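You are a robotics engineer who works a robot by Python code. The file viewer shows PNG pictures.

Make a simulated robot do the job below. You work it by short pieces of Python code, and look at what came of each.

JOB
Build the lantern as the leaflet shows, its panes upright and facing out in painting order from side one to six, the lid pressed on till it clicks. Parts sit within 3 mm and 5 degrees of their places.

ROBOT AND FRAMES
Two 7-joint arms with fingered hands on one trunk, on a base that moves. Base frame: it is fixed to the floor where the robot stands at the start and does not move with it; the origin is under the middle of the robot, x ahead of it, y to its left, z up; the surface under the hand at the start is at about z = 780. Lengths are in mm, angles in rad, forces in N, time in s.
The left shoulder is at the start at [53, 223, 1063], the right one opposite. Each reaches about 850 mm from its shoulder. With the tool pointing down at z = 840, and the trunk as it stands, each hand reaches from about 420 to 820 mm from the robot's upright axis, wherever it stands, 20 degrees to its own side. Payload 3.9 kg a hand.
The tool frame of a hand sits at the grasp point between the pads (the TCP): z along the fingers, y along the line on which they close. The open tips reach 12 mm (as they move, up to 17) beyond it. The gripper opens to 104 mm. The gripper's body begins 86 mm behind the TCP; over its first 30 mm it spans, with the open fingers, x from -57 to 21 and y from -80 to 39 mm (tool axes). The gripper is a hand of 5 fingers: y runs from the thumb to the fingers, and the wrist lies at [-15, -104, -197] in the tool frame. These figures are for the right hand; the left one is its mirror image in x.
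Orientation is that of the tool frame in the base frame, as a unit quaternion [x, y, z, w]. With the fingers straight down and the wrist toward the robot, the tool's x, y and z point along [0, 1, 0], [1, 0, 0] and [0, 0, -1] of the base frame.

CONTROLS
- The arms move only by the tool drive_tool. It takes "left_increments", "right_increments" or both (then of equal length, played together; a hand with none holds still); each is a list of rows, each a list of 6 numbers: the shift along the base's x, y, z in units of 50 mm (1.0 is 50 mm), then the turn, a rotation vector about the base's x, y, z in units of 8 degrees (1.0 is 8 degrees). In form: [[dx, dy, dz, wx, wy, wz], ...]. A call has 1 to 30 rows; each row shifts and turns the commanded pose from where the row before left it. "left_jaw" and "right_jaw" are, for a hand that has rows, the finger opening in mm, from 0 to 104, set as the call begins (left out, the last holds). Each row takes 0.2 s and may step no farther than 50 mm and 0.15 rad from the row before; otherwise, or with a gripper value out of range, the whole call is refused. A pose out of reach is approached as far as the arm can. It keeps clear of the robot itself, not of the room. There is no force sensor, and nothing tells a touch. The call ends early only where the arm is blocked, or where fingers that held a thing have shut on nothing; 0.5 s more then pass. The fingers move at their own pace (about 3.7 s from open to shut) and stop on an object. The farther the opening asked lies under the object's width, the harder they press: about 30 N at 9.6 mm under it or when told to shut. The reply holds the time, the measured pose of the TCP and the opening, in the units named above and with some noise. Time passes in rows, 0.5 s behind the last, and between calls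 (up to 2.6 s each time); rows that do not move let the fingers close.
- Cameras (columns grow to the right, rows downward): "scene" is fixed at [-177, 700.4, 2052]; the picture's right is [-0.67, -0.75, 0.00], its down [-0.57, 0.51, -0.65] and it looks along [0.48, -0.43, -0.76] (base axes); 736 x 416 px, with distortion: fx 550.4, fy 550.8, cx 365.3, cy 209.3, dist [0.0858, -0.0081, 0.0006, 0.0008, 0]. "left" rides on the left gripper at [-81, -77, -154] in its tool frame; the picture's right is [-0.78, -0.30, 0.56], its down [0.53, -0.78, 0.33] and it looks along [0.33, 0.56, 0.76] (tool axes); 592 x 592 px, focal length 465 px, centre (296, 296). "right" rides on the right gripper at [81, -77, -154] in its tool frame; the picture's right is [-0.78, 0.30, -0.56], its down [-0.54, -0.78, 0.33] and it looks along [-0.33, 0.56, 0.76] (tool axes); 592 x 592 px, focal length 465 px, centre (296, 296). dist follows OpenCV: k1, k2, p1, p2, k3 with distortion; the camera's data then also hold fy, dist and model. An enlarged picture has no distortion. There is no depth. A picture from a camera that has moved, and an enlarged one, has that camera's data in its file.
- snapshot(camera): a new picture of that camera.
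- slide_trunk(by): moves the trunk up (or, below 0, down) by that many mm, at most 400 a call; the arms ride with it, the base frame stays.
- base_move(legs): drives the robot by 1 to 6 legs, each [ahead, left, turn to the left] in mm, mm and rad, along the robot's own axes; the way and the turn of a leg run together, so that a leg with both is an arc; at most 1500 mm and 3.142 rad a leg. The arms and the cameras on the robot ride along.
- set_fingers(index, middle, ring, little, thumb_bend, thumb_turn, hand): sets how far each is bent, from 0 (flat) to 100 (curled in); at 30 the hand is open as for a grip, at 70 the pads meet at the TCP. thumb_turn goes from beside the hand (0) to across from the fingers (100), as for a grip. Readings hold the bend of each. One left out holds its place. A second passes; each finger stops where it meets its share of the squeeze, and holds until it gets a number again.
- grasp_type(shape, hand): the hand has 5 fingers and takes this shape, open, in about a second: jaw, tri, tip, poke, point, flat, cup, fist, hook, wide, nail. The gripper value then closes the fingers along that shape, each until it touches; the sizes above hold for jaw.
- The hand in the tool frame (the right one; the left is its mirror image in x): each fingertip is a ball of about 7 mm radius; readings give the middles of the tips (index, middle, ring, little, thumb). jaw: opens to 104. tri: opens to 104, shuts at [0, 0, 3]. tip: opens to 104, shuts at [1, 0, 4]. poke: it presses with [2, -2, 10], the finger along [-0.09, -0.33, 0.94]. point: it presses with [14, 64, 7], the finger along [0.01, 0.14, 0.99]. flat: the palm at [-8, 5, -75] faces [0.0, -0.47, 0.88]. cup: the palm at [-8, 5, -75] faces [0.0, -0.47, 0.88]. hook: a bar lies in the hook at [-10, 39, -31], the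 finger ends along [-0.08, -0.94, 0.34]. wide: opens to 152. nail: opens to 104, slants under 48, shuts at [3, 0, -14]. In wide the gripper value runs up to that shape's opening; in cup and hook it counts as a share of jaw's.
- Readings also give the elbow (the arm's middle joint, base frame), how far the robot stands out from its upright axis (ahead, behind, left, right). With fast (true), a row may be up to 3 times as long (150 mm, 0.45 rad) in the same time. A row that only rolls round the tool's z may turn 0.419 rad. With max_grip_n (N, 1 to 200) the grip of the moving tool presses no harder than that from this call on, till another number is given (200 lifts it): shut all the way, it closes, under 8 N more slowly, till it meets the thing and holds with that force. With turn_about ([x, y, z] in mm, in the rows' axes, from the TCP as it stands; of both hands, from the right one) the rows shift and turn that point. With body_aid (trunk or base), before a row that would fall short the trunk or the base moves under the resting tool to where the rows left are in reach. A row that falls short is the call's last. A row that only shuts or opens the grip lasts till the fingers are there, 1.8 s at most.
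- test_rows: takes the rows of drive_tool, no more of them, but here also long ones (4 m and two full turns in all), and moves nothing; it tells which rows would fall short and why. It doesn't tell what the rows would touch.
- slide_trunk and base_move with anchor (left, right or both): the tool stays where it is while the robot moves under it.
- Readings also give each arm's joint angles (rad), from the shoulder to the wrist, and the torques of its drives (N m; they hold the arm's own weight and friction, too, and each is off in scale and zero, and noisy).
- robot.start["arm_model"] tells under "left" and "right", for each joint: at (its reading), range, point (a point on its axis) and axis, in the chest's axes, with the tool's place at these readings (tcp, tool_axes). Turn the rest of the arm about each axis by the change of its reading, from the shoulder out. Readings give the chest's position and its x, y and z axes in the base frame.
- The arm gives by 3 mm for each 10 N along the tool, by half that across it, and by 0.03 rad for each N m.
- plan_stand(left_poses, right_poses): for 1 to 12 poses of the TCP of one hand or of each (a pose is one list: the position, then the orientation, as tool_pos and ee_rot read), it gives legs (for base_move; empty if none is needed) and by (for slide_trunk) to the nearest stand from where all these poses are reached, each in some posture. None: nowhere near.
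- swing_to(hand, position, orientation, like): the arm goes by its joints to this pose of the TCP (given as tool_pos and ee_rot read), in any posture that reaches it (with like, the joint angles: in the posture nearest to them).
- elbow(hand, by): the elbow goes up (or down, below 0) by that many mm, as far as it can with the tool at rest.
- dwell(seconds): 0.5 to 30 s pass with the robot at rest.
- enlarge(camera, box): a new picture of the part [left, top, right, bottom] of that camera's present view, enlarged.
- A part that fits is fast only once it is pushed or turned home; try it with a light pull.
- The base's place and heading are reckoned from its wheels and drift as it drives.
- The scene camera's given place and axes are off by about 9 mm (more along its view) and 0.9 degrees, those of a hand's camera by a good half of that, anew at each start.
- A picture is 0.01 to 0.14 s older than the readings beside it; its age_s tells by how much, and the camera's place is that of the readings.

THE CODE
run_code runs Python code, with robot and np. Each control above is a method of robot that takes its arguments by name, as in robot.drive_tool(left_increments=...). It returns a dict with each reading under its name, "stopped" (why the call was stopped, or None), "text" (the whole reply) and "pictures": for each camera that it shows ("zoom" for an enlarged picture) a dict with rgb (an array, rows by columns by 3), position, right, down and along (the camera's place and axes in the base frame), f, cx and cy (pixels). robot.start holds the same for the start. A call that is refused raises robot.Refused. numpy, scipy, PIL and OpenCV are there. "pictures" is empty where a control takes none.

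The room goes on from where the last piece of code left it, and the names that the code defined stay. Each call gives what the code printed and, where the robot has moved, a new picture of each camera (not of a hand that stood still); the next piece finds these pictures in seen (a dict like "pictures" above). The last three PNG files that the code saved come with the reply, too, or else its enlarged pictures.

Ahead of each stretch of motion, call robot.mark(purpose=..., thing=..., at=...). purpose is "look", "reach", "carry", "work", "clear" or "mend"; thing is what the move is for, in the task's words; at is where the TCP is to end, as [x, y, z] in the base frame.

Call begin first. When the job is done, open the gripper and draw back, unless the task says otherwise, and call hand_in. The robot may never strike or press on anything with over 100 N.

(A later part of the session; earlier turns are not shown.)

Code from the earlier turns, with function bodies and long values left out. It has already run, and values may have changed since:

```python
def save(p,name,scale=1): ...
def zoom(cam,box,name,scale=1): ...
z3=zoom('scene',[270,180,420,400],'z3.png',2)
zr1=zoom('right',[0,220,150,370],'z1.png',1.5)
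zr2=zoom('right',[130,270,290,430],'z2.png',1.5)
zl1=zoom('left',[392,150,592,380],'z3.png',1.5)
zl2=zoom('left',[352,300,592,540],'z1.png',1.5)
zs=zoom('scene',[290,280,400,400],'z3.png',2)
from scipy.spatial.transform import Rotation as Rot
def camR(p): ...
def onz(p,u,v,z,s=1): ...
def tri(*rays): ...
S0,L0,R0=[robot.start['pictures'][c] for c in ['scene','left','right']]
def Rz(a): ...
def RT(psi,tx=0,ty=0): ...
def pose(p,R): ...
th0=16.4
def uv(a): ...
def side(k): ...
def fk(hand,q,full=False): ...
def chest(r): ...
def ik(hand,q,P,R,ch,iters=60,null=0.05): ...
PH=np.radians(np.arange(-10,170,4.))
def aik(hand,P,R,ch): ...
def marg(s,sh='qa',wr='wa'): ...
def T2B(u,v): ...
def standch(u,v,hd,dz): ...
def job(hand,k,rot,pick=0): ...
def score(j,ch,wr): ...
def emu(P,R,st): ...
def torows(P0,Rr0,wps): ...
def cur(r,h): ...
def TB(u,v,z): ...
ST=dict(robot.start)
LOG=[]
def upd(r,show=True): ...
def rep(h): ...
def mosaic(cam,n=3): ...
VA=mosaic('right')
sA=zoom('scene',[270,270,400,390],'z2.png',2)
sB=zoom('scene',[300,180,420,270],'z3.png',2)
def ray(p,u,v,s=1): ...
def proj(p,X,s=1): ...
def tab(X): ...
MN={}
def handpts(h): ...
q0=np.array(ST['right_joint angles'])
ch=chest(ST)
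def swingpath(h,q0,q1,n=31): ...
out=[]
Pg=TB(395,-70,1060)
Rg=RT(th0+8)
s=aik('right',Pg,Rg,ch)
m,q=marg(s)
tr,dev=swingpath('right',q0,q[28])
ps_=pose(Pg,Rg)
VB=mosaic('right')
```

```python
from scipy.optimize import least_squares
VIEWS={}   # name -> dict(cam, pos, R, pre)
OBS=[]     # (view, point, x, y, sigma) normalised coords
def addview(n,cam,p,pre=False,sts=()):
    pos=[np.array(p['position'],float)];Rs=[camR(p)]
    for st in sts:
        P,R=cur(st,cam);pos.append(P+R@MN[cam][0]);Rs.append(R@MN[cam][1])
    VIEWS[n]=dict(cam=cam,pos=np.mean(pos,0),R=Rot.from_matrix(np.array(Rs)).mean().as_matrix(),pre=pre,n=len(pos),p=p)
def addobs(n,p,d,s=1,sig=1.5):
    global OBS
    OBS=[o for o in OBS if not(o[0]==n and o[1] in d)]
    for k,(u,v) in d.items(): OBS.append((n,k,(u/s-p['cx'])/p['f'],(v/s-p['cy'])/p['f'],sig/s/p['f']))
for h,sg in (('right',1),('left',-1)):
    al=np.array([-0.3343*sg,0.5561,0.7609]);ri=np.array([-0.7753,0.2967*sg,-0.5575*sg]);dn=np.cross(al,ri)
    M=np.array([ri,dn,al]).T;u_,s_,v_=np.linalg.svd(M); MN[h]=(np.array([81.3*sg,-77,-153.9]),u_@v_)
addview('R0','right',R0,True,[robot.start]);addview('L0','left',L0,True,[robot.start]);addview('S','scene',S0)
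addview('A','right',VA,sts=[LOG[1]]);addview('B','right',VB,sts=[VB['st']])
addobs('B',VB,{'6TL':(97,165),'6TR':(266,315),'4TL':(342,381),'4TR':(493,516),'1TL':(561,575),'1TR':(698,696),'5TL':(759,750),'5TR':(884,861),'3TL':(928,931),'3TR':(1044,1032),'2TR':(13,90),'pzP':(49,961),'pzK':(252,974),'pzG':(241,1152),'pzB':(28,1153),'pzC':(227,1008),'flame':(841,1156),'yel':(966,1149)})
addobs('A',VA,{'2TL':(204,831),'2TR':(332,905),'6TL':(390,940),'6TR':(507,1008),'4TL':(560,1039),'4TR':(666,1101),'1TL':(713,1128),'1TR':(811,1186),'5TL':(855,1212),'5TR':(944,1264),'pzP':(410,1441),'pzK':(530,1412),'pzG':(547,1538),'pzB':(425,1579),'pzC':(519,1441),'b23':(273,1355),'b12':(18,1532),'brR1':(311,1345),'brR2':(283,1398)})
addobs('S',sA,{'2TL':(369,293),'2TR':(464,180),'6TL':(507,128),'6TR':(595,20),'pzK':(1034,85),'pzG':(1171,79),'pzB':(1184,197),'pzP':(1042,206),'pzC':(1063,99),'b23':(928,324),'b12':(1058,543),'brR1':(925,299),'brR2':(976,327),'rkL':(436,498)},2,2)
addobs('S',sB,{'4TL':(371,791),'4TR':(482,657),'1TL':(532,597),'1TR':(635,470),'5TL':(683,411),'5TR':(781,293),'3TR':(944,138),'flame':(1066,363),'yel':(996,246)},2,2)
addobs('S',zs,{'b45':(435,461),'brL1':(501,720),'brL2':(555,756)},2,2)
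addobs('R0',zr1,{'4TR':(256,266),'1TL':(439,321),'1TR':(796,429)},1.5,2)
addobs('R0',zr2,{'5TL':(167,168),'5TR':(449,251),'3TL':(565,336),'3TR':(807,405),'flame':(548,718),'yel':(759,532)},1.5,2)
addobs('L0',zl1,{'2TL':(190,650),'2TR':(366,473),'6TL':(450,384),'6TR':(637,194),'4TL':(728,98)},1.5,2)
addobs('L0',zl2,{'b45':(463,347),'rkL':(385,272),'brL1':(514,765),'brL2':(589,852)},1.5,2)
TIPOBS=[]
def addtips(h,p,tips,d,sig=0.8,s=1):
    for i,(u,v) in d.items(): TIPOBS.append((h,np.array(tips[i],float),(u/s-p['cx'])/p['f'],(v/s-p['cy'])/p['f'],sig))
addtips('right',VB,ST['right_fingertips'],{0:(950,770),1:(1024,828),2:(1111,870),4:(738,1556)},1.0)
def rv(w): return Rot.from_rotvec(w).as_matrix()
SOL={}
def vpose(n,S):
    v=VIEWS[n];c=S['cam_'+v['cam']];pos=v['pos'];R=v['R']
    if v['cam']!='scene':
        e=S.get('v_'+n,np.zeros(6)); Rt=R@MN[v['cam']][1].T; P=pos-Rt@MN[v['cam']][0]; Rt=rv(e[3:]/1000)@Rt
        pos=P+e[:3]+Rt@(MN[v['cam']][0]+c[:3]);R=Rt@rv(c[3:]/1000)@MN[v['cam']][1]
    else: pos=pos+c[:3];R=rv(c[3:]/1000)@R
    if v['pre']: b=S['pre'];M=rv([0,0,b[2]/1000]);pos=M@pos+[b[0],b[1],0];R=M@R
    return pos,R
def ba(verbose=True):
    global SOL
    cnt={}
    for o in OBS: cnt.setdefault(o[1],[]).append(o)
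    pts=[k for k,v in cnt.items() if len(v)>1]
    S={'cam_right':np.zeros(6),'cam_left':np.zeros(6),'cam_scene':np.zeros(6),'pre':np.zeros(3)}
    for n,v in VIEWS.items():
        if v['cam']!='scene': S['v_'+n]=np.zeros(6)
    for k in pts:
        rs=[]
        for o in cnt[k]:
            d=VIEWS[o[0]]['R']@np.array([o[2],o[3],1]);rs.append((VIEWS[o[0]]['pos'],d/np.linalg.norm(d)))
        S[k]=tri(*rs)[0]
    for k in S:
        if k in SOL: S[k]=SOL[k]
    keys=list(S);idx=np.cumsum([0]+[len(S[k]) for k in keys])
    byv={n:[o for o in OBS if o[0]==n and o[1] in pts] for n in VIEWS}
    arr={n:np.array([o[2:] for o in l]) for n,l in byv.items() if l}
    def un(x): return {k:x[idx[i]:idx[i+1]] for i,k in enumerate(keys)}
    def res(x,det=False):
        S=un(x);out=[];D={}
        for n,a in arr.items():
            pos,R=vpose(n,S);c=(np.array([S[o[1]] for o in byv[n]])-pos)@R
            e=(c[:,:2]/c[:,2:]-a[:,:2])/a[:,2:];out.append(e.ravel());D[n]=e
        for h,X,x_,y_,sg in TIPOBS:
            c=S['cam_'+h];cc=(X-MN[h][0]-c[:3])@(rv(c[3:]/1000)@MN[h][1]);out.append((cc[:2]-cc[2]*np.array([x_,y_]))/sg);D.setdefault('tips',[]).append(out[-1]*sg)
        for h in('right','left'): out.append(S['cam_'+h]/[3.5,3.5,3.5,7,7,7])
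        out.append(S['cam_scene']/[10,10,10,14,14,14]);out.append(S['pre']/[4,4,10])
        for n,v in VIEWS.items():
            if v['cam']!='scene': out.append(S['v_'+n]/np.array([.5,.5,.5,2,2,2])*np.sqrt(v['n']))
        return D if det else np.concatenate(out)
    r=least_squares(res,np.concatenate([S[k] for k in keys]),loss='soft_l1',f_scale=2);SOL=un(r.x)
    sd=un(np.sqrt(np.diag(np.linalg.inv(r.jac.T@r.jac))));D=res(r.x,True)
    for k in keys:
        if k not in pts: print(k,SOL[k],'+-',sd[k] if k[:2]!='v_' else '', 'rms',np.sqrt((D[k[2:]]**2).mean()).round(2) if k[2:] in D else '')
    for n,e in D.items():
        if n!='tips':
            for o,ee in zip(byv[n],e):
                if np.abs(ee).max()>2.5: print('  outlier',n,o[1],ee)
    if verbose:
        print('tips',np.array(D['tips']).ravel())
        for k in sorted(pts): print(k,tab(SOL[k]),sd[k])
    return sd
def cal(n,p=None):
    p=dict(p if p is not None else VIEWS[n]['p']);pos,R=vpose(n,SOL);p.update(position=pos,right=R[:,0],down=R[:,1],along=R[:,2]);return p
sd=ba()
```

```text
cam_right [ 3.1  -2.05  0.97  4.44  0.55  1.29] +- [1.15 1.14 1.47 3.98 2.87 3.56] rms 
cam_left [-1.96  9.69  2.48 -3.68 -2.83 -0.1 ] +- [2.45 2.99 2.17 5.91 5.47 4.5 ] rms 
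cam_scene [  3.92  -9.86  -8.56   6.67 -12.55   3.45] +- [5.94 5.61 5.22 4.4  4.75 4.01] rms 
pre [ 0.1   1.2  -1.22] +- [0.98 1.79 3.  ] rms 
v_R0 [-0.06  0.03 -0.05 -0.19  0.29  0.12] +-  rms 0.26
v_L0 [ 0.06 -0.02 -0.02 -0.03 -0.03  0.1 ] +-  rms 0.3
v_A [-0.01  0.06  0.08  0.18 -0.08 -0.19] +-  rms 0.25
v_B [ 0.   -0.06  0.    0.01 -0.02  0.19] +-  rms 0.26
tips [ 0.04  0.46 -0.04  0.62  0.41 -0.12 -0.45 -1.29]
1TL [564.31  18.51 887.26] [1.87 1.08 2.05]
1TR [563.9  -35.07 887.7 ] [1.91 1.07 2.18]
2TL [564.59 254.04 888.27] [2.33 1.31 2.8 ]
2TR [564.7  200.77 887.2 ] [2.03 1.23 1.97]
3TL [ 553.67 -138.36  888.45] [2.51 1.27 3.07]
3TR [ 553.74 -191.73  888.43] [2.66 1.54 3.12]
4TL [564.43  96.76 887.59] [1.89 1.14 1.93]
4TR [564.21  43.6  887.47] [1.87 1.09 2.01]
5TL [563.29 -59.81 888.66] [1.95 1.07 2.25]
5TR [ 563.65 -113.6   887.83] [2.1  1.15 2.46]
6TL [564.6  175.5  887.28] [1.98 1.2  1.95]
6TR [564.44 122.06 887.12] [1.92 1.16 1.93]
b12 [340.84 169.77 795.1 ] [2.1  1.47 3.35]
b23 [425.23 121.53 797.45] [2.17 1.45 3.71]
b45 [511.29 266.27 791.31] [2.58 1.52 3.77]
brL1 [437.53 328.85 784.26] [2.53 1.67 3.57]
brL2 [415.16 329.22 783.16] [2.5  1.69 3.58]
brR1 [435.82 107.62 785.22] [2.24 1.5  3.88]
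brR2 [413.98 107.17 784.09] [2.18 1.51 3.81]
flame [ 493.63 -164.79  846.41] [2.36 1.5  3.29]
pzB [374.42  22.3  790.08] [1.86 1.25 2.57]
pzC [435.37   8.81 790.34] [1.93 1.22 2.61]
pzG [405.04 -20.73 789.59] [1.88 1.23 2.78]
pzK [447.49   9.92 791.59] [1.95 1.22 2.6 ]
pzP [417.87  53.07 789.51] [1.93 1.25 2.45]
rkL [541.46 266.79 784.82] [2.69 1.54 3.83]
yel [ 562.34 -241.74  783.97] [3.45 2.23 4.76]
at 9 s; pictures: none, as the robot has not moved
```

```python
from scipy.interpolate import PchipInterpolator
CMD={'right':(Pg.copy(),Rg.copy()),'left':cur(ST,'left')}
def mkpath(h,wps,vmax=35,wmax=6.5,ease=True,minrows=1):
    P0,Rr0=CMD[h];Ps=[P0]+[np.array(w[0],float) for w in wps];Rs=[Rr0]+[w[1] for w in wps]
    dv=[Rot.from_matrix(Rs[i+1]@Rs[i].T).as_rotvec() for i in range(len(wps))]
    L=[max(np.linalg.norm(Ps[i+1]-Ps[i])/(wps[i][2] if len(wps[i])>2 else vmax),np.degrees(np.linalg.norm(dv[i]))/wmax,1e-3) for i in range(len(wps))]
    T=np.r_[0,np.cumsum(L)];f=PchipInterpolator(T,np.array(Ps)) if len(wps)>1 else (lambda t:Ps[0]+(Ps[1]-Ps[0])*t/T[-1])
    n=max(int(np.ceil(T[-1]+(1 if ease and T[-1]>1.5 else 0))),minrows)
    while True:
        w=np.ones(n)
        if ease and n>2: w[0]=w[-1]=0.5
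        ts=np.cumsum(w)/w.sum()*T[-1];out=[]
        for t in ts:
            t=min(t,T[-1]);i=min(np.searchsorted(T,t,side='right')-1,len(wps)-1)
            out.append((f(t),rv(dv[i]*(t-T[i])/L[i])@Rs[i]))
        rows=np.array(torows(P0,Rr0,out))
        if np.linalg.norm(rows[:,:3],axis=1).max()<0.98 and np.linalg.norm(rows[:,3:],axis=1).max()<1.06: return out,rows.tolist()
        n+=1
def go(h,wps,jaw=None,hold=0,pre=0,dry=False,vmax=35,wmax=6.5,ease=True,minrows=1,**kw):
    out,rows=mkpath(h,wps,vmax,wmax,ease,minrows) if wps else ([CMD[h]],[])
    rows=[[0.]*6]*pre+rows+[[0.]*6]*hold
    if wps:
        sub=out[1::2]+[out[-1]] if len(out)>30 else out
        t=robot.test_rows(**{h+'_increments':torows(*CMD[h],sub)})['text']
        if dry or 'every row is in reach' not in t:
            print(len(rows),'rows;',t.split('fingertips')[0])
            if dry: return out
            raise RuntimeError('not in reach')
    for i in range(0,len(rows),30):
        a={h+'_increments':rows[i:i+30]};a.update(kw)
        if jaw is not None and i==0:a[h+'_jaw']=jaw
        r=upd(robot.drive_tool(**a))
        if r.get('stopped'):
            CMD[h]=cur(ST,h);rep(h);print(r['text'][:600]);raise RuntimeError('stopped')
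    CMD[h]=(np.array(out[-1][0]),out[-1][1]);rep(h);err(h);return r
def err(h):
    P,R=cur(ST,h);print('  meas-cmd',tab(P-CMD[h][0]),'rot deg',tab(np.degrees(Rot.from_matrix(R@CMD[h][1].T).as_rotvec())),'chest',ST['chest position'])
robot.mark(purpose='reach',thing='candle',at=TB(494,-163,817).tolist())
r=go('right',[(TB(465,-145,950),RT(th0)),(TB(489,-163,885),RT(th0-5))],jaw=56,max_grip_n=10,vmax=28)
print(r['text'][:200],r['pictures'].keys())
VC=mosaic('right');VC['st']=dict(ST);save(VC,'z1.png')
```

```text
right t 11.5 pos [514.8 -19.6 883.5] tab [ 488.32 -164.15  883.5 ] psi 11.28 z [0.0, -0.003, -1.0] gap 55.9 
  q [1.681, 0.976, -1.958, 2.016, 0.782, -1.066, 1.426] elbow [332.2, -332.0, 1176.5] 
  bend [48.0, 48.0, 48.0, 48.0, 49.0, 100.0] tips [[5.8, 34.4, 3.8], [-10.9, 35.3, 3.7], [-26.4, 36.3, 0.1], [-43.3, 37.9, -12.0], [-0.6, -34.6, 2.5]] 
  tq [16.13, -0.02, 9.06, -0.11, -0.84, -0.05, 0.15]
  meas-cmd [-0.68 -1.15 -1.5 ] rot deg [-0.16  0.03 -0.12] chest [-38.0, 65.7, 1171.8]
time: 11.5
left_tool_pos: [201.8, 575.4, 1198.3]
left_ee_rot: [0.597, 0.802, 0.0, 0.0]
left_finger_gap: 103.6
left_shape: jaw
left_bend: [30.0, 30.0, 30.0, 30.0, 30.0, 97.0]
left_fingertips: [[-6.2, 5 dict_keys([])
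at 12 s; pictures: scene, right, z1.png
```

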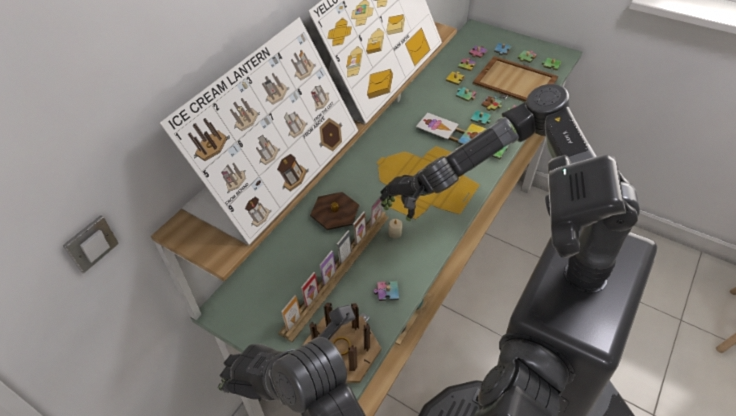

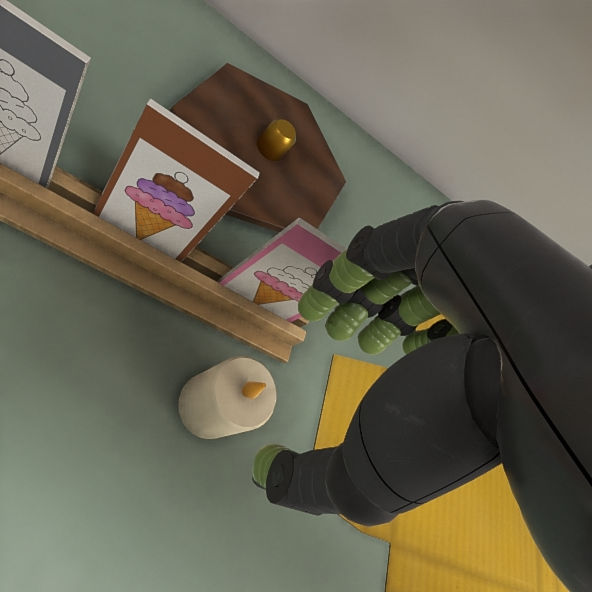

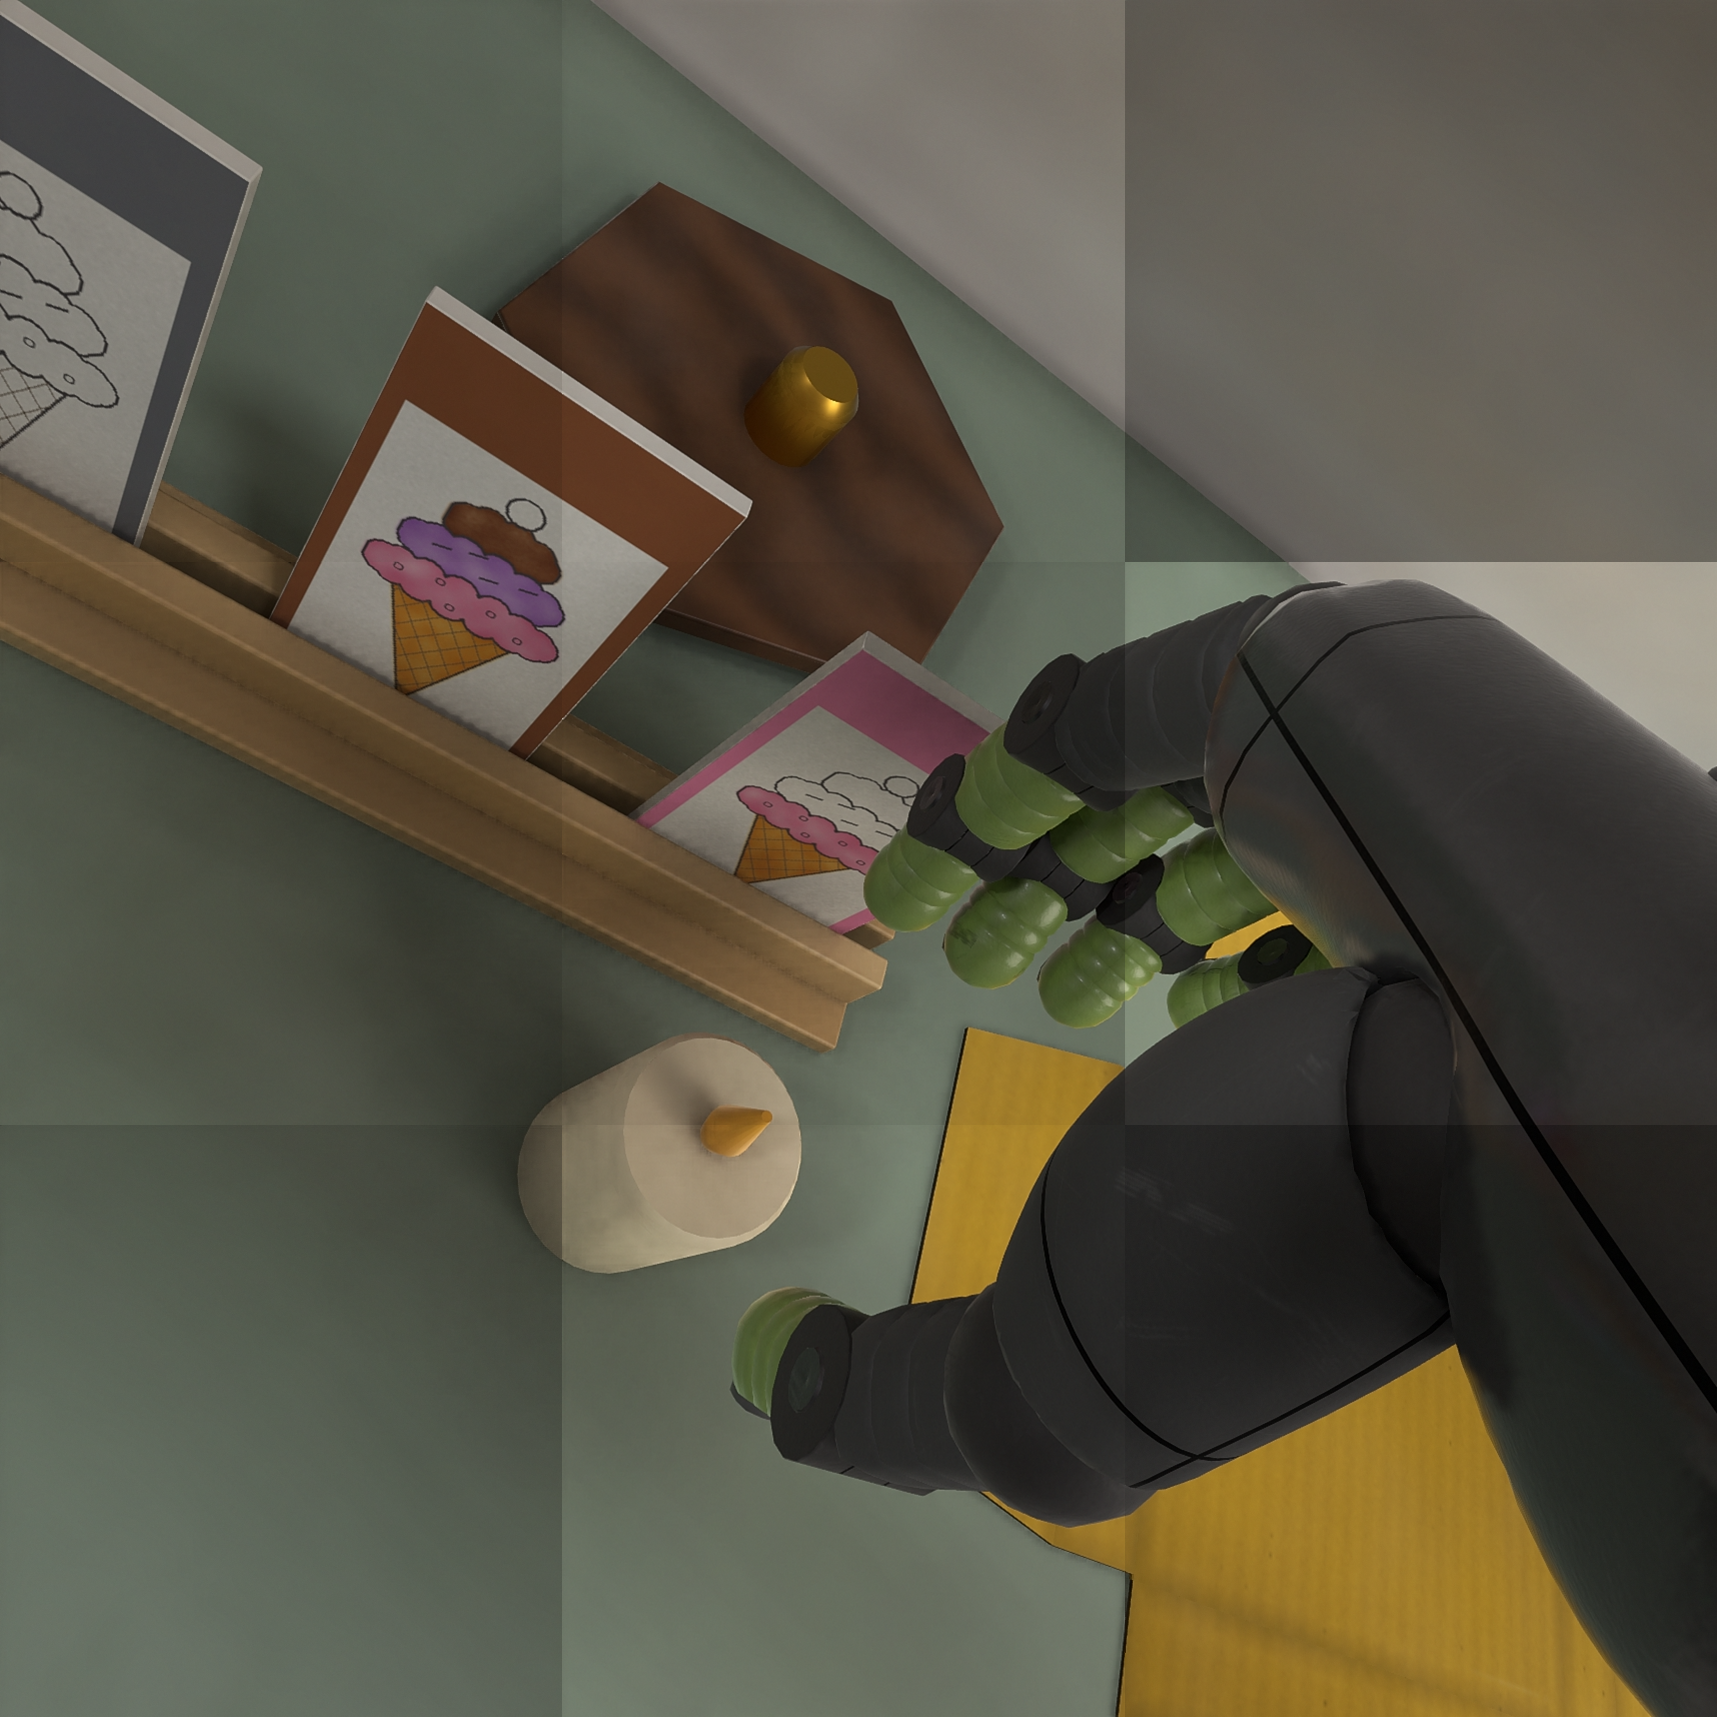

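```python
addview('C','right',VC,sts=[VC['st']])
addobs('C',VC,{'1TR':(249,182),'5TL':(426,299),'5TR':(747,518),'3TL':(864,649),'flame':(767,1116),'yel':(968,1027),'l0':(497,312),'l1':(660,182),'l2':(892,300),'l3':(1004,526),'knob':(828,375),'1iTR':(191,262),'5iTL':(405,399),'5iTR':(669,568),'3iTL':(819,705),'ctop':(713,1136)})
addobs('B',VB,{'l1':(872,611),'l0':(769,689),'l4':(963,932),'6iTL':(96,223),'6iTR':(238,347),'4iTL':(332,429),'4iTR':(459,540),'1iTL':(546,614),'1iTR':(660,714),'5iTL':(738,782),'5iTR':(842,873),'3iTL':(904,952),'3iTR':(1000,1036),'ctop':(811,1164)})
addobs('A',VA,{'l0':(826,1072),'l1':(889,974),'l2':(990,1003),'l3':(1038,1123),'l4':(987,1223),'l5':(876,1201),'knob':(958,1087)})
addobs('S',sB,{'l0':(274,323),'l1':(347,152),'l2':(570,108),'l3':(731,233),'l4':(668,401),'l5':(430,449),'knob':(502,225),'ctop':(1066,402)},2,2)
addtips('right',VC,ST['right_fingertips'],{0:(909,887),1:(988,945),2:(1081,986)},0.8)
sd=ba()
```

```text
cam_right [ 3.01 -1.39  1.83  2.7   1.68  5.37] +- [0.82 0.95 1.21 2.91 1.94 3.37] rms 
cam_left [-2.32 13.99  1.1   4.13 -4.06 -1.32] +- [2.46 3.18 2.12 6.19 5.65 4.61] rms 
cam_scene [66.94 -2.67 11.42 -0.48 34.93  1.64] +- [8.43 5.21 4.96 4.29 6.3  3.74] rms 
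pre [ 0.85  0.97 -0.01] +- [0.92 1.66 2.84] rms 
v_R0 [-0.06  0.03 -0.14 -0.    1.03  0.13] +-  rms 0.46
v_L0 [ 0.06 -0.02 -0.01 -0.09  0.31  0.16] +-  rms 0.53
v_A [-0.21  0.06  0.15 -1.75 -1.25  1.34] +-  rms 14.01
v_B [ 0.09  0.01 -0.22  0.61  0.73 -0.41] +-  rms 1.16
v_C [ 0.07 -0.07  0.21  1.12 -0.46 -1.24] +-  rms 0.59
  outlier S 4TL [ 2.57 -0.14]
  outlier S yel [-2.25 -5.91]
  outlier S l0 [72.61 56.34]
  outlier S l1 [-9.81 71.16]
  outlier S l2 [-4.61 27.33]
  outlier S l3 [ -1.27 -49.7 ]
  outlier S l4 [  2.43 -93.43]
  outlier S knob [-1.1  -7.32]
  outlier A l0 [-0.73 -3.94]
  outlier A l1 [ 3.9  18.73]
  outlier A l2 [ 2.46 73.86]
  outlier A l3 [-4.53 59.47]
  outlier A l4 [ -6.04 -17.2 ]
  outlier A l5 [20.6  -2.07]
  outlier A knob [1.35 2.84]
  outlier B l1 [0.21 7.75]
tips [-0.05  0.39 -0.04  0.53  0.49 -0.25 -0.2  -0.61 -0.12  0.87  0.46 -0.31 -0.41 -0.82]
1TL [566.52  17.97 885.56] [1.48 0.75 1.75]
1TR [566.08 -35.75 885.4 ] [1.3  0.73 1.43]
1iTR [565.65 -31.67 866.16] [1.71 0.95 2.04]
2TL [566.13 253.2  888.57] [2.23 1.09 3.24]
2TR [566.43 199.98 887.27] [1.74 0.93 1.77]
3TL [ 555.96 -139.93  885.29] [1.6  0.76 1.81]
3TR [ 557.71 -195.21  881.7 ] [2.06 1.26 2.72]
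3iTL [ 555.84 -142.8   867.83] [6.24 1.43 7.03]
4TL [566.21  96.12 887.15] [1.61 0.86 1.69]
4TR [566.4   43.12 886.03] [1.51 0.77 1.76]
5TL [565.83 -60.87 885.75] [1.32 0.72 1.47]
5TR [ 566.16 -114.94  884.65] [1.41 0.72 1.6 ]
5iTL [564.58 -64.36 867.18] [2.08 0.87 2.48]
5iTR [ 565.93 -111.12  865.22] [3.53 0.73 4.01]
6TL [566.34 174.77 887.22] [1.7  0.91 1.73]
6TR [566.17 121.41 886.84] [1.62 0.86 1.69]
b12 [342.14 169.95 804.84] [1.61 1.37 3.59]
b23 [425.44 121.92 803.86] [1.77 1.31 3.96]
b45 [510.91 265.41 794.53] [2.36 1.3  3.95]
brL1 [437.45 327.17 789.38] [2.22 1.51 3.65]
brL2 [415.24 327.43 788.85] [2.18 1.55 3.68]
brR1 [436.01 107.68 789.84] [1.86 1.39 4.15]
brR2 [414.22 107.53 790.06] [1.77 1.41 4.08]
ctop [ 494.56 -165.02  826.7 ] [1.88 1.26 3.3 ]
flame [ 495.61 -166.13  842.97] [1.74 1.17 2.88]
knob [ 684.9  -138.65  819.5 ] [2.08 1.04 1.99]
l0 [668.43 -68.15 791.66] [2.93 1.11 2.94]
l1 [713.58 -84.57 814.26] [7.8  2.15 6.13]
l2 [ 656.7  -131.82  867.97] [3.95 0.91 2.93]
l3 [ 619.6  -169.19  868.65] [2.15 0.94 1.95]
l4 [ 666.56 -212.09  755.02] [3.99 1.76 4.72]
l5 [ 29279.18 -38461.9  -62983.52] [263199.99 197175.25 437691.65]
pzB [374.98  22.67 795.  ] [1.33 1.07 2.47]
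pzC [435.58   9.03 793.41] [1.43 0.97 2.33]
pzG [405.09 -19.97 794.01] [1.38 1.01 2.63]
pzK [447.7   10.07 794.27] [1.45 0.95 2.3 ]
pzP [418.3   52.97 793.04] [1.44 1.03 2.22]
rkL [540.8  266.02 787.14] [2.46 1.28 3.93]
yel [ 562.87 -241.85  783.02] [2.56 1.71 3.6 ]
at 12 s; pictures: none, as the robot has not moved
```

```python
addobs('S',sB,{'l1':(274,323),'l2':(347,152),'l3':(570,108),'l4':(731,233),'l5':(668,401),'l0':(430,449)},2,2)
SOL={};sd=ba()
c=cal('C');zt=SOL['ctop'][2]
print('dia',np.linalg.norm(onz(c,624,1130,zt)-onz(c,801,1142,zt)),np.linalg.norm(onz(c,707,1037,zt)-onz(c,720,1238,zt)))
```

```text
cam_right [ 2.84 -1.71  1.    5.47  1.62  1.06] +- [0.82 0.98 1.25 2.77 1.77 3.2 ] rms 
cam_left [-1.7  10.36  2.55 -2.08 -2.43 -0.31] +- [2.38 2.89 2.12 5.74 5.38 4.41] rms 
cam_scene [  6.91 -11.69  -6.22   7.22  -8.85   6.01] +- [3.69 3.78 3.84 3.09 3.21 3.36] rms 
pre [ 0.6  -0.16  1.23] +- [0.88 1.53 2.6 ] rms 
v_R0 [-0.05  0.02 -0.08 -0.16  0.28  0.25] +-  rms 0.25
v_L0 [ 0.06 -0.02 -0.02 -0.02  0.03  0.11] +-  rms 0.34
v_A [-0.03  0.13  0.14 -0.19 -0.46  0.05] +-  rms 0.6
v_B [ 0.03 -0.13 -0.16  0.1   0.2   0.62] +-  rms 0.35
v_C [-0.01  0.01  0.13  0.29  0.21 -0.87] +-  rms 0.22
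  outlier A knob [2.86 1.27]
tips [ 0.09  0.48  0.05  0.65  0.52 -0.08 -0.52 -1.09 -0.07  0.87  0.45 -0.28 -0.47 -0.75]
1TL [564.7   18.66 886.19] [1.45 0.73 1.71]
1TR [564.62 -35.15 886.01] [1.3  0.72 1.43]
1iTR [564.62 -31.   866.25] [1.72 0.94 2.05]
2TL [564.59 254.37 887.41] [2.07 0.96 2.58]
2TR [564.67 201.09 886.62] [1.73 0.88 1.73]
3TL [ 554.93 -139.08  886.16] [1.58 0.76 1.8 ]
3TR [ 555.34 -192.82  885.65] [1.89 1.18 2.48]
3iTL [ 555.99 -142.56  867.21] [6.34 1.44 7.19]
4TL [564.62  97.02 886.81] [1.56 0.81 1.65]
4TR [564.52  43.79 886.49] [1.48 0.75 1.7 ]
5TL [564.35 -60.22 886.55] [1.3  0.71 1.46]
5TR [ 564.67 -114.02  885.84] [1.37 0.72 1.56]
5iTL [563.75 -63.7  867.26] [2.08 0.87 2.49]
5iTR [ 565.51 -110.55  865.08] [3.54 0.73 4.04]
6TL [564.62 175.8  886.66] [1.68 0.85 1.7 ]
6TR [564.57 122.34 886.41] [1.59 0.82 1.66]
b12 [340.6  169.93 795.26] [1.62 1.32 2.97]
b23 [425.07 121.74 797.14] [1.75 1.25 3.45]
b45 [510.9  266.58 790.54] [2.29 1.2  3.5 ]
brL1 [436.89 329.01 783.81] [2.2  1.39 3.26]
brL2 [414.49 329.32 782.77] [2.17 1.43 3.27]
brR1 [435.69 107.81 784.75] [1.81 1.29 3.64]
brR2 [413.81 107.38 783.8 ] [1.74 1.31 3.54]
ctop [ 494.33 -165.11  826.33] [1.78 1.19 3.06]
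flame [ 494.64 -165.39  844.36] [1.65 1.11 2.68]
knob [ 686.97 -138.69  817.67] [1.86 0.97 1.89]
l0 [664.86 -66.84 793.66] [1.8  0.91 1.91]
l1 [739.3  -84.37 793.04] [1.84 1.02 1.88]
l2 [ 762.03 -156.45  792.68] [2.03 1.15 2.02]
l3 [ 709.54 -211.27  793.43] [2.09 1.18 2.14]
l4 [ 634.08 -191.8   796.42] [2.25 1.35 2.85]
l5 [ 608.08 -114.75  805.98] [ 7.7   5.97 12.53]
pzB [374.27  22.46 789.88] [1.35 1.05 2.16]
pzC [435.29   9.   789.83] [1.44 0.95 2.19]
pzG [404.94 -20.54 789.23] [1.37 1.   2.34]
pzK [447.42  10.11 791.02] [1.46 0.94 2.17]
pzP [417.72  53.26 789.14] [1.45 1.01 2.06]
rkL [541.08 267.19 783.99] [2.39 1.19 3.53]
yel [ 563.79 -242.59  781.24] [2.3  1.56 3.25]
dia 34.967075047498014 34.96570335402678
at 12 s; pictures: none, as the robot has not moved
```

```python
r=go('right',[(TB(494.5,-162.8,850),RT(th0-5)),(TB(495,-162.8,817),RT(th0-5))],vmax=18)
r=go('right',[],jaw=25,hold=3,max_grip_n=10)
zc=zoom('right',[200,250,440,490],'z1.png',2)
```

```text
right t 13.2 pos [522.9 -18.2 816.9] tab [ 496.49 -165.1   816.9 ] psi 11.36 z [0.003, 0.0, -1.0] gap 55.9 
  q [1.543, 0.915, -1.997, 1.906, 0.63, -0.969, 1.517] elbow [340.8, -317.2, 1149.7] 
  bend [48.0, 48.0, 48.0, 48.0, 49.0, 100.0] tips [[5.8, 34.4, 3.8], [-10.9, 35.3, 3.7], [-26.4, 36.3, 0.1], [-43.3, 37.9, -12.0], [-0.6, -34.6, 2.5]] 
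  tq [16.49, 1.3, 8.54, 1.34, -0.9, -0.19, 0.22]
  meas-cmd [ 1.49 -2.3  -0.1 ] rot deg [-0.03 -0.16 -0.04] chest [-37.1, 64.5, 1171.4]
right t 14.7 pos [522.8 -18.4 816.8] tab [ 496.33 -165.26  816.8 ] psi 11.36 z [0.003, 0.0, -1.0] gap 31.0 
  q [1.543, 0.915, -1.997, 1.906, 0.63, -0.969, 1.517] elbow [340.8, -317.2, 1149.7] 
  bend [58.0, 58.0, 63.0, 63.0, 57.0, 100.0] tips [[5.8, 22.0, 4.4], [-11.0, 23.5, 4.5], [-25.9, 15.4, -0.4], [-43.2, 19.1, -12.3], [-0.5, -24.3, 2.7]] 
  tq [17.02, 0.47, 8.45, 1.12, -0.86, -0.13, 0.19]
  meas-cmd [ 1.33 -2.46 -0.2 ] rot deg [-0.03 -0.16 -0.04] chest [-37.0, 64.5, 1171.4]
z1.png 2.47 times; it has an f, cx and cy of its own
at 15 s; pictures: scene, right, z1.png
```

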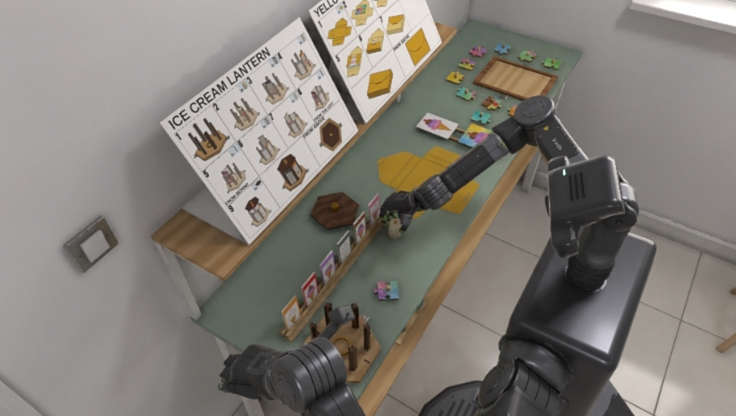

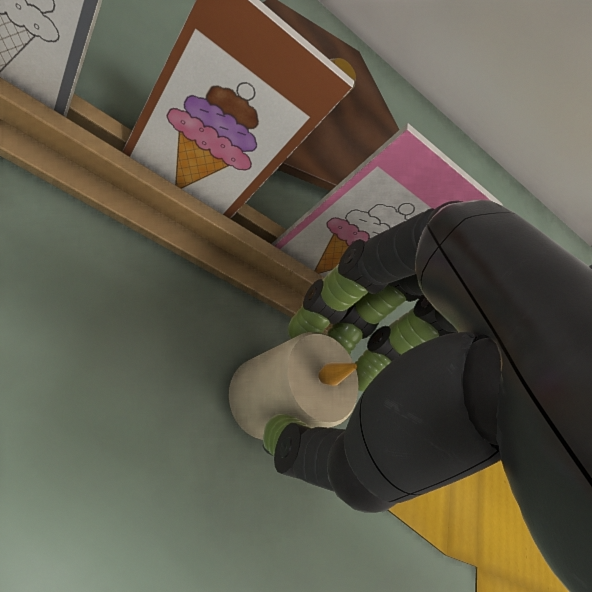

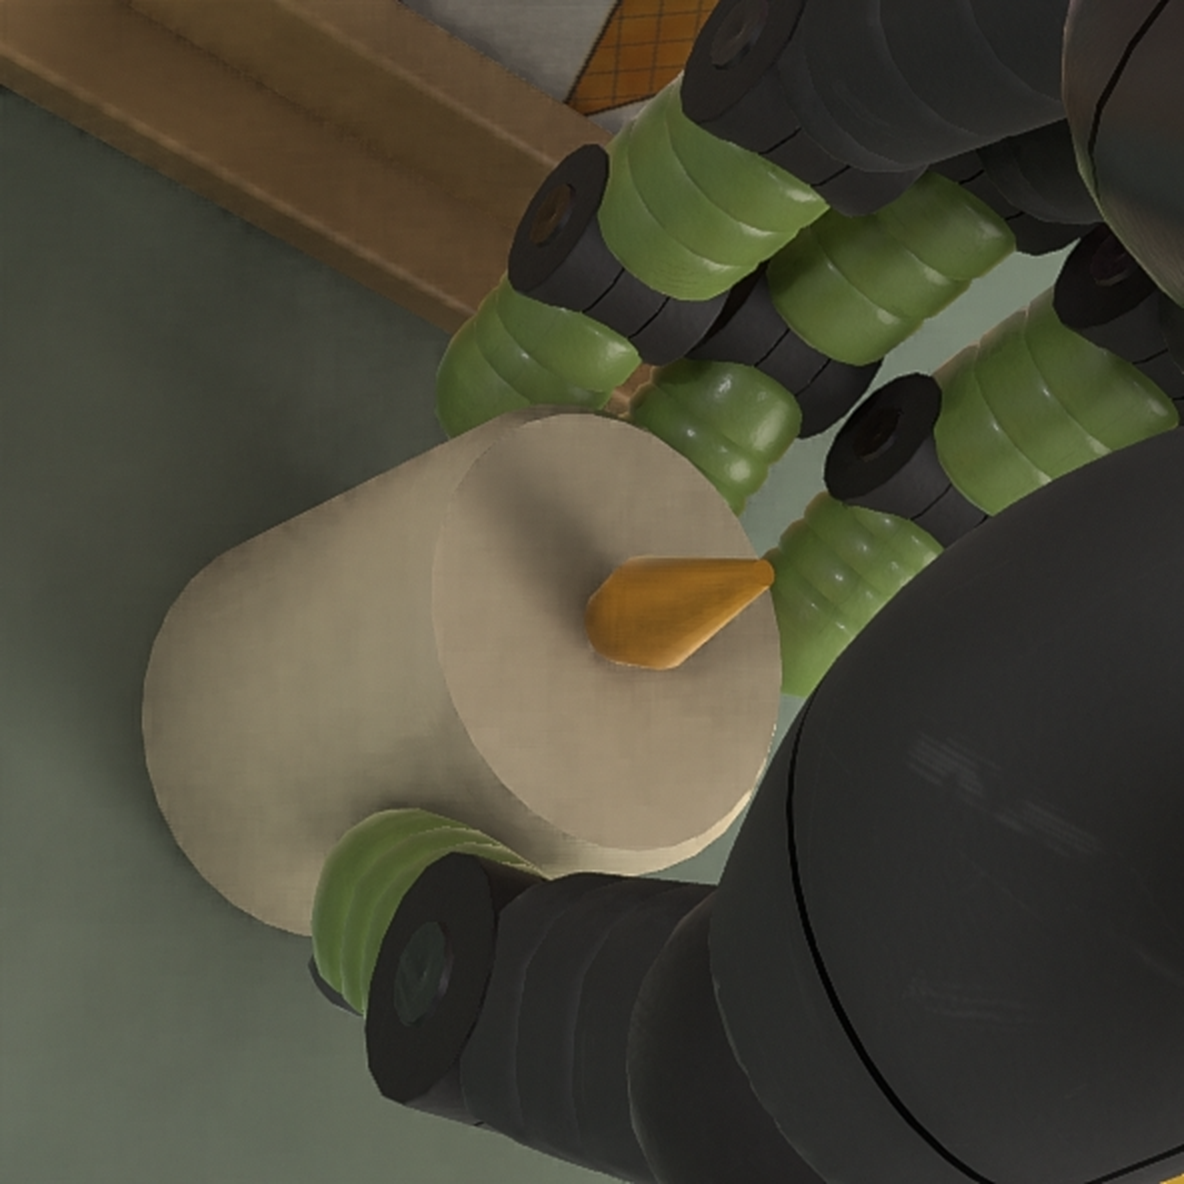

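```python
VD=mosaic('right');VD['st']=dict(ST)
robot.mark(purpose='carry',thing='candle',at=TB(426,218,831).tolist())
r=go('right',[(TB(490,-160,860),RT(th0-5),22),(TB(450,-40,945),RT(th0+12)),(TB(428,140,965),RT(th0+36)),(TB(425,219,955),RT(th0+45))],vmax=38)
VE=mosaic('right');VE['st']=dict(ST);save(VE,'z1.png')
for l in LOG: print(l['time'],l['left_tool_pos'],l['chest position'],l['robot x, y, heading'],l['left_joint angles'])
```

```text
right t 18.7 pos [348.3 330.5 954.9] tab [427.44 218.71 954.9 ] psi 61.4 z [0.0, 0.002, -1.0] gap 31.6 
  q [1.754, 0.112, -1.77, 1.724, 1.122, -0.965, 1.037] elbow [380.4, -62.0, 1211.7] 
  bend [59.0, 58.0, 63.0, 63.0, 56.0, 100.0] tips [[5.8, 22.0, 4.4], [-11.0, 23.5, 4.5], [-25.9, 15.4, -0.4], [-43.2, 19.1, -12.3], [0.5, -24.3, 1.3]] 
  tq [19.63, 1.62, 9.72, -1.02, -0.73, 0.3, 0.19]
  meas-cmd [ 2.44 -0.29 -0.1 ] rot deg [ 0.1  -0.06 -0.  ] chest [-38.7, 67.0, 1169.2]
1.8 [360.0, 420.8, 1196.3] [-17.2, 2.9, 1169.9] [4.0, -1.0, -0.005] [0.468, 1.868, 0.143, 1.955, 1.808, -1.386, 0.414]
3.9 [203.0, 574.1, 1198.3] [-37.6, 66.8, 1170.4] [-20.0, 69.9, 0.291] [0.463, 1.871, 0.147, 1.953, 1.812, -1.384, 0.414]
9.1 [201.5, 575.6, 1198.2] [-38.7, 65.1, 1170.9] [-19.9, 69.8, 0.291] [0.469, 1.866, 0.141, 1.95, 1.808, -1.388, 0.41]
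11.5 [201.8, 575.4, 1198.3] [-38.0, 65.7, 1171.8] [-19.9, 69.8, 0.291] [0.469, 1.864, 0.138, 1.951, 1.806, -1.388, 0.41]
13.2 [201.8, 575.4, 1198.2] [-37.1, 64.5, 1171.4] [-19.9, 69.8, 0.291] [0.468, 1.866, 0.141, 1.95, 1.81, -1.388, 0.41]
14.7 [201.9, 575.4, 1198.2] [-37.0, 64.5, 1171.4] [-19.9, 69.8, 0.291] [0.468, 1.866, 0.141, 1.95, 1.81, -1.388, 0.41]
18.7 [202.0, 575.9, 1197.9] [-38.7, 67.0, 1169.2] [-19.9, 69.8, 0.291] [0.463, 1.873, 0.148, 1.951, 1.813, -1.386, 0.412]
at 19 s; pictures: scene, right, z1.png
```

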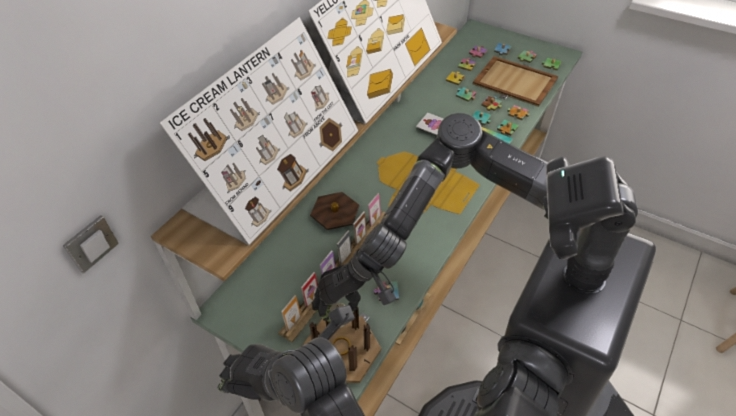

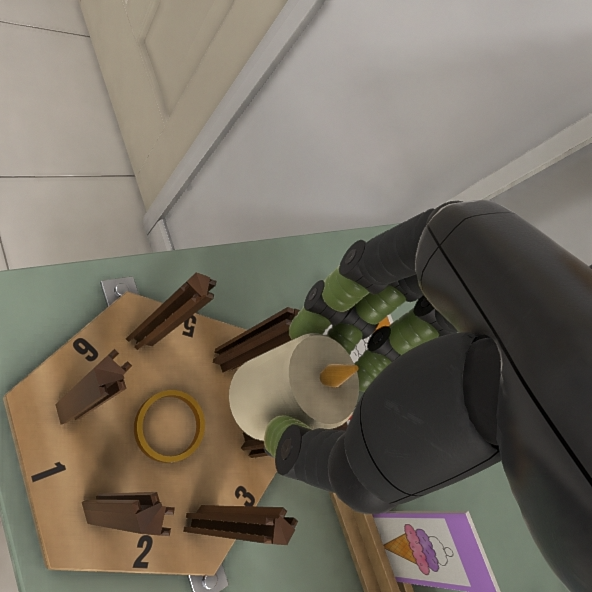

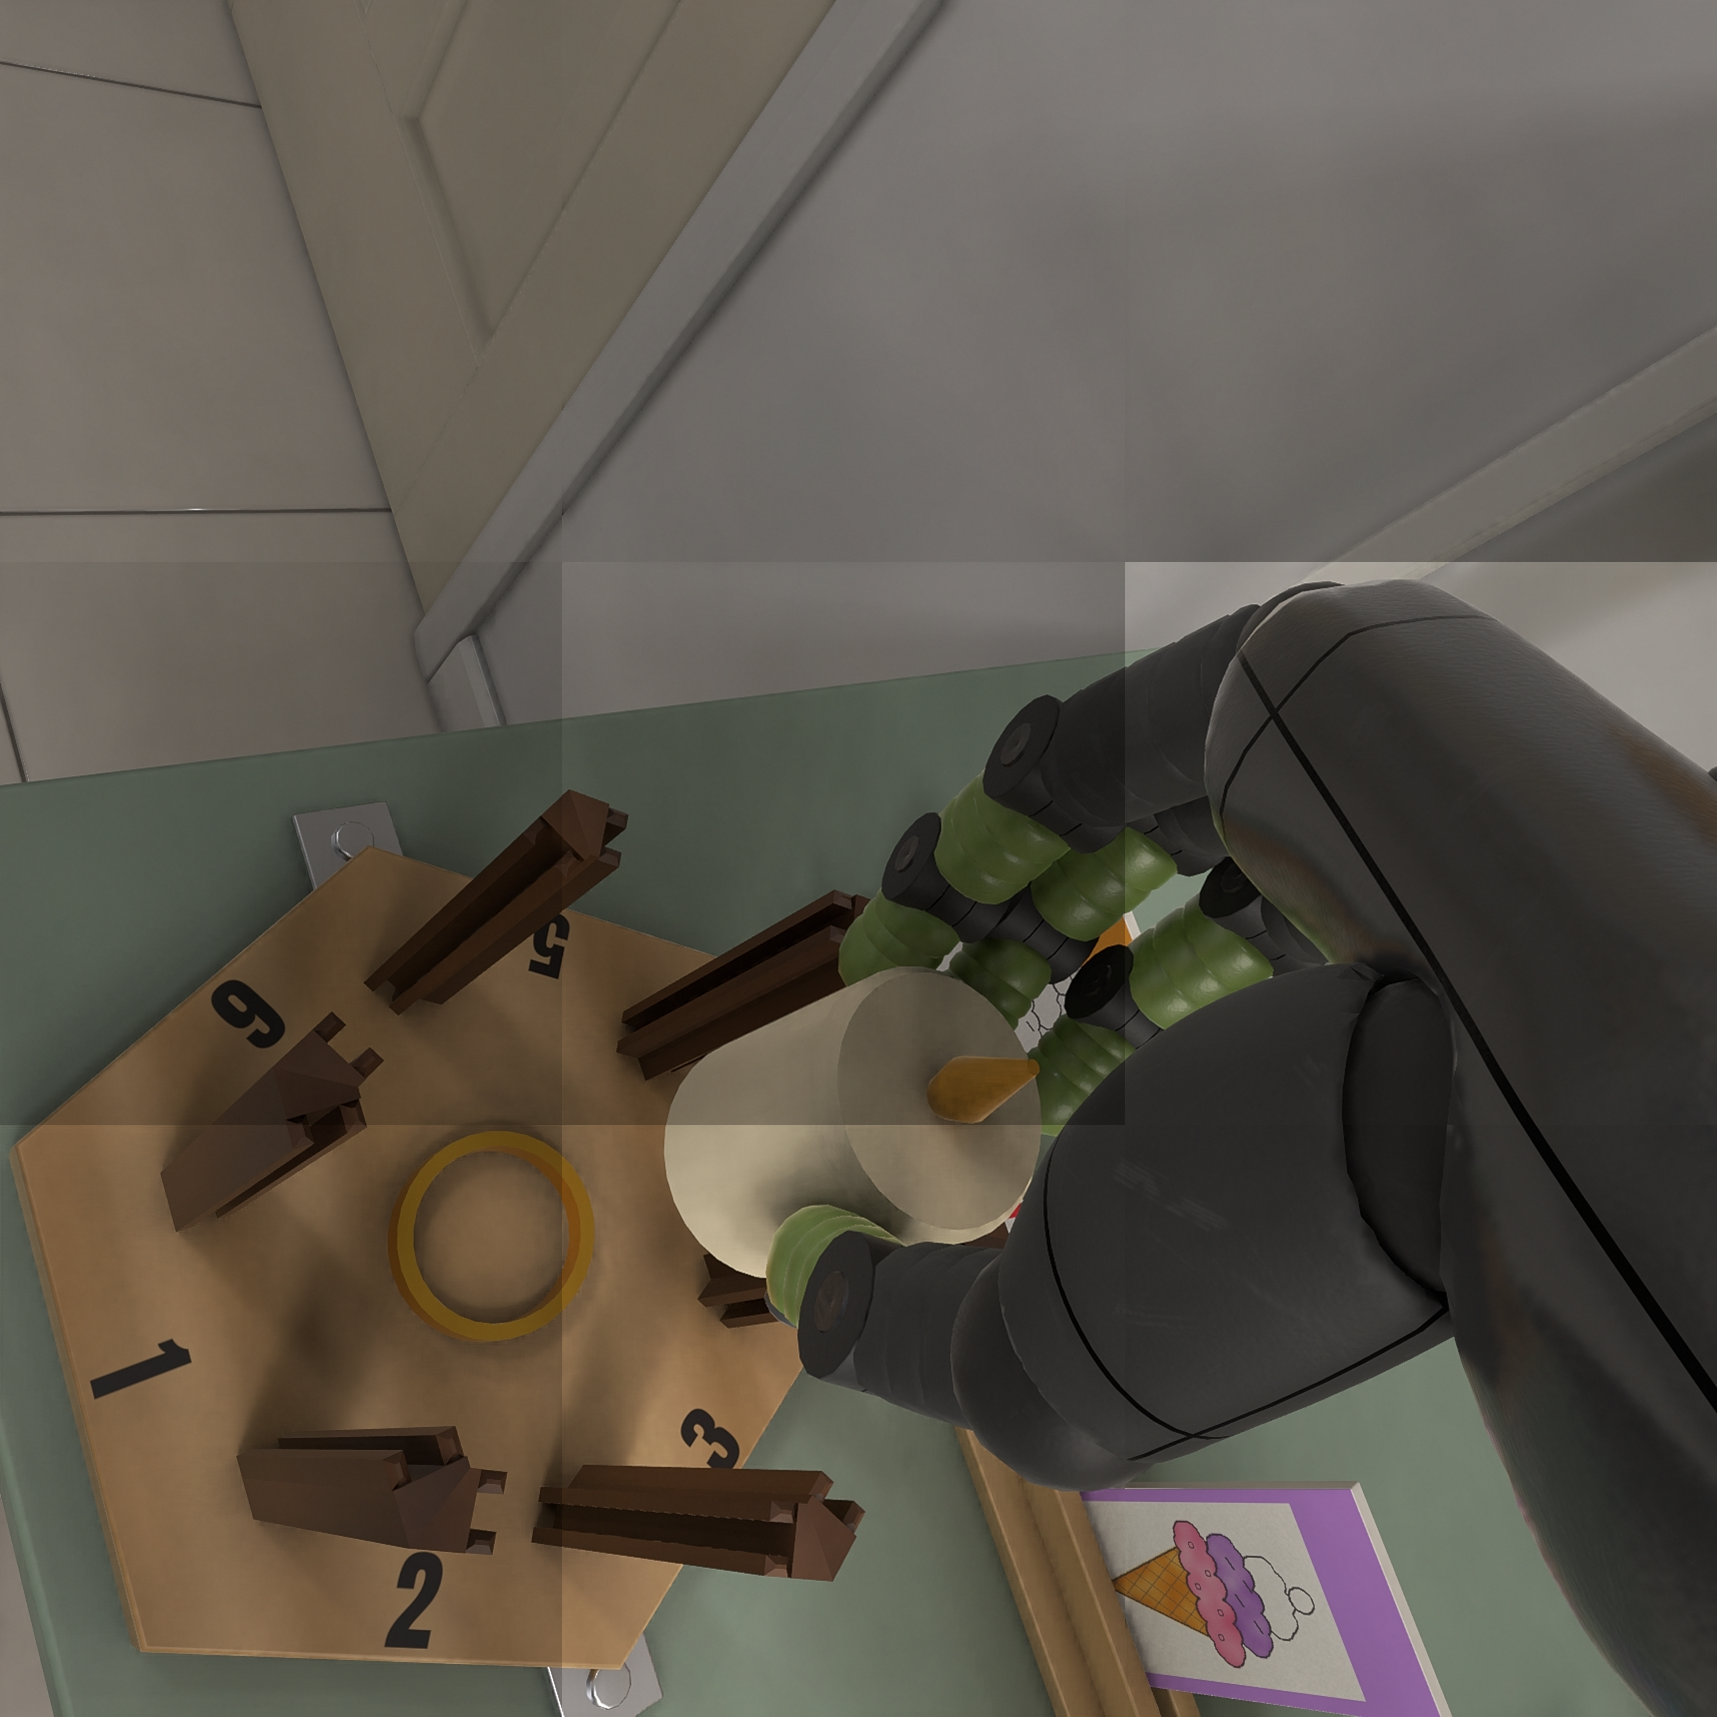

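```python
def zoomg(cam,cx,cy,w,name=None,scale=2,gam=0.6):
    b=[max(0,min(592-w,cx-w/2)),max(0,min(592-w,cy-w/2))];b=[float(x) for x in b+[b[0]+w,b[1]+w]]
    p=robot.enlarge(camera=cam,box=b)['pictures']['zoom']
    p['g']=(255*(p['rgb']/255.)**gam).astype(np.uint8)
    if name: save(p['g'],name,scale)
    return p
e1=zoomg('right',100,385,100,'z1.png');e2=zoomg('right',130,515,100,'z2.png');e3=zoomg('right',172,312,100,'z3.png');e4=zoomg('right',242,525,120)
```

```text
at 19 s; pictures: z1.png, z2.png, z3.png
```

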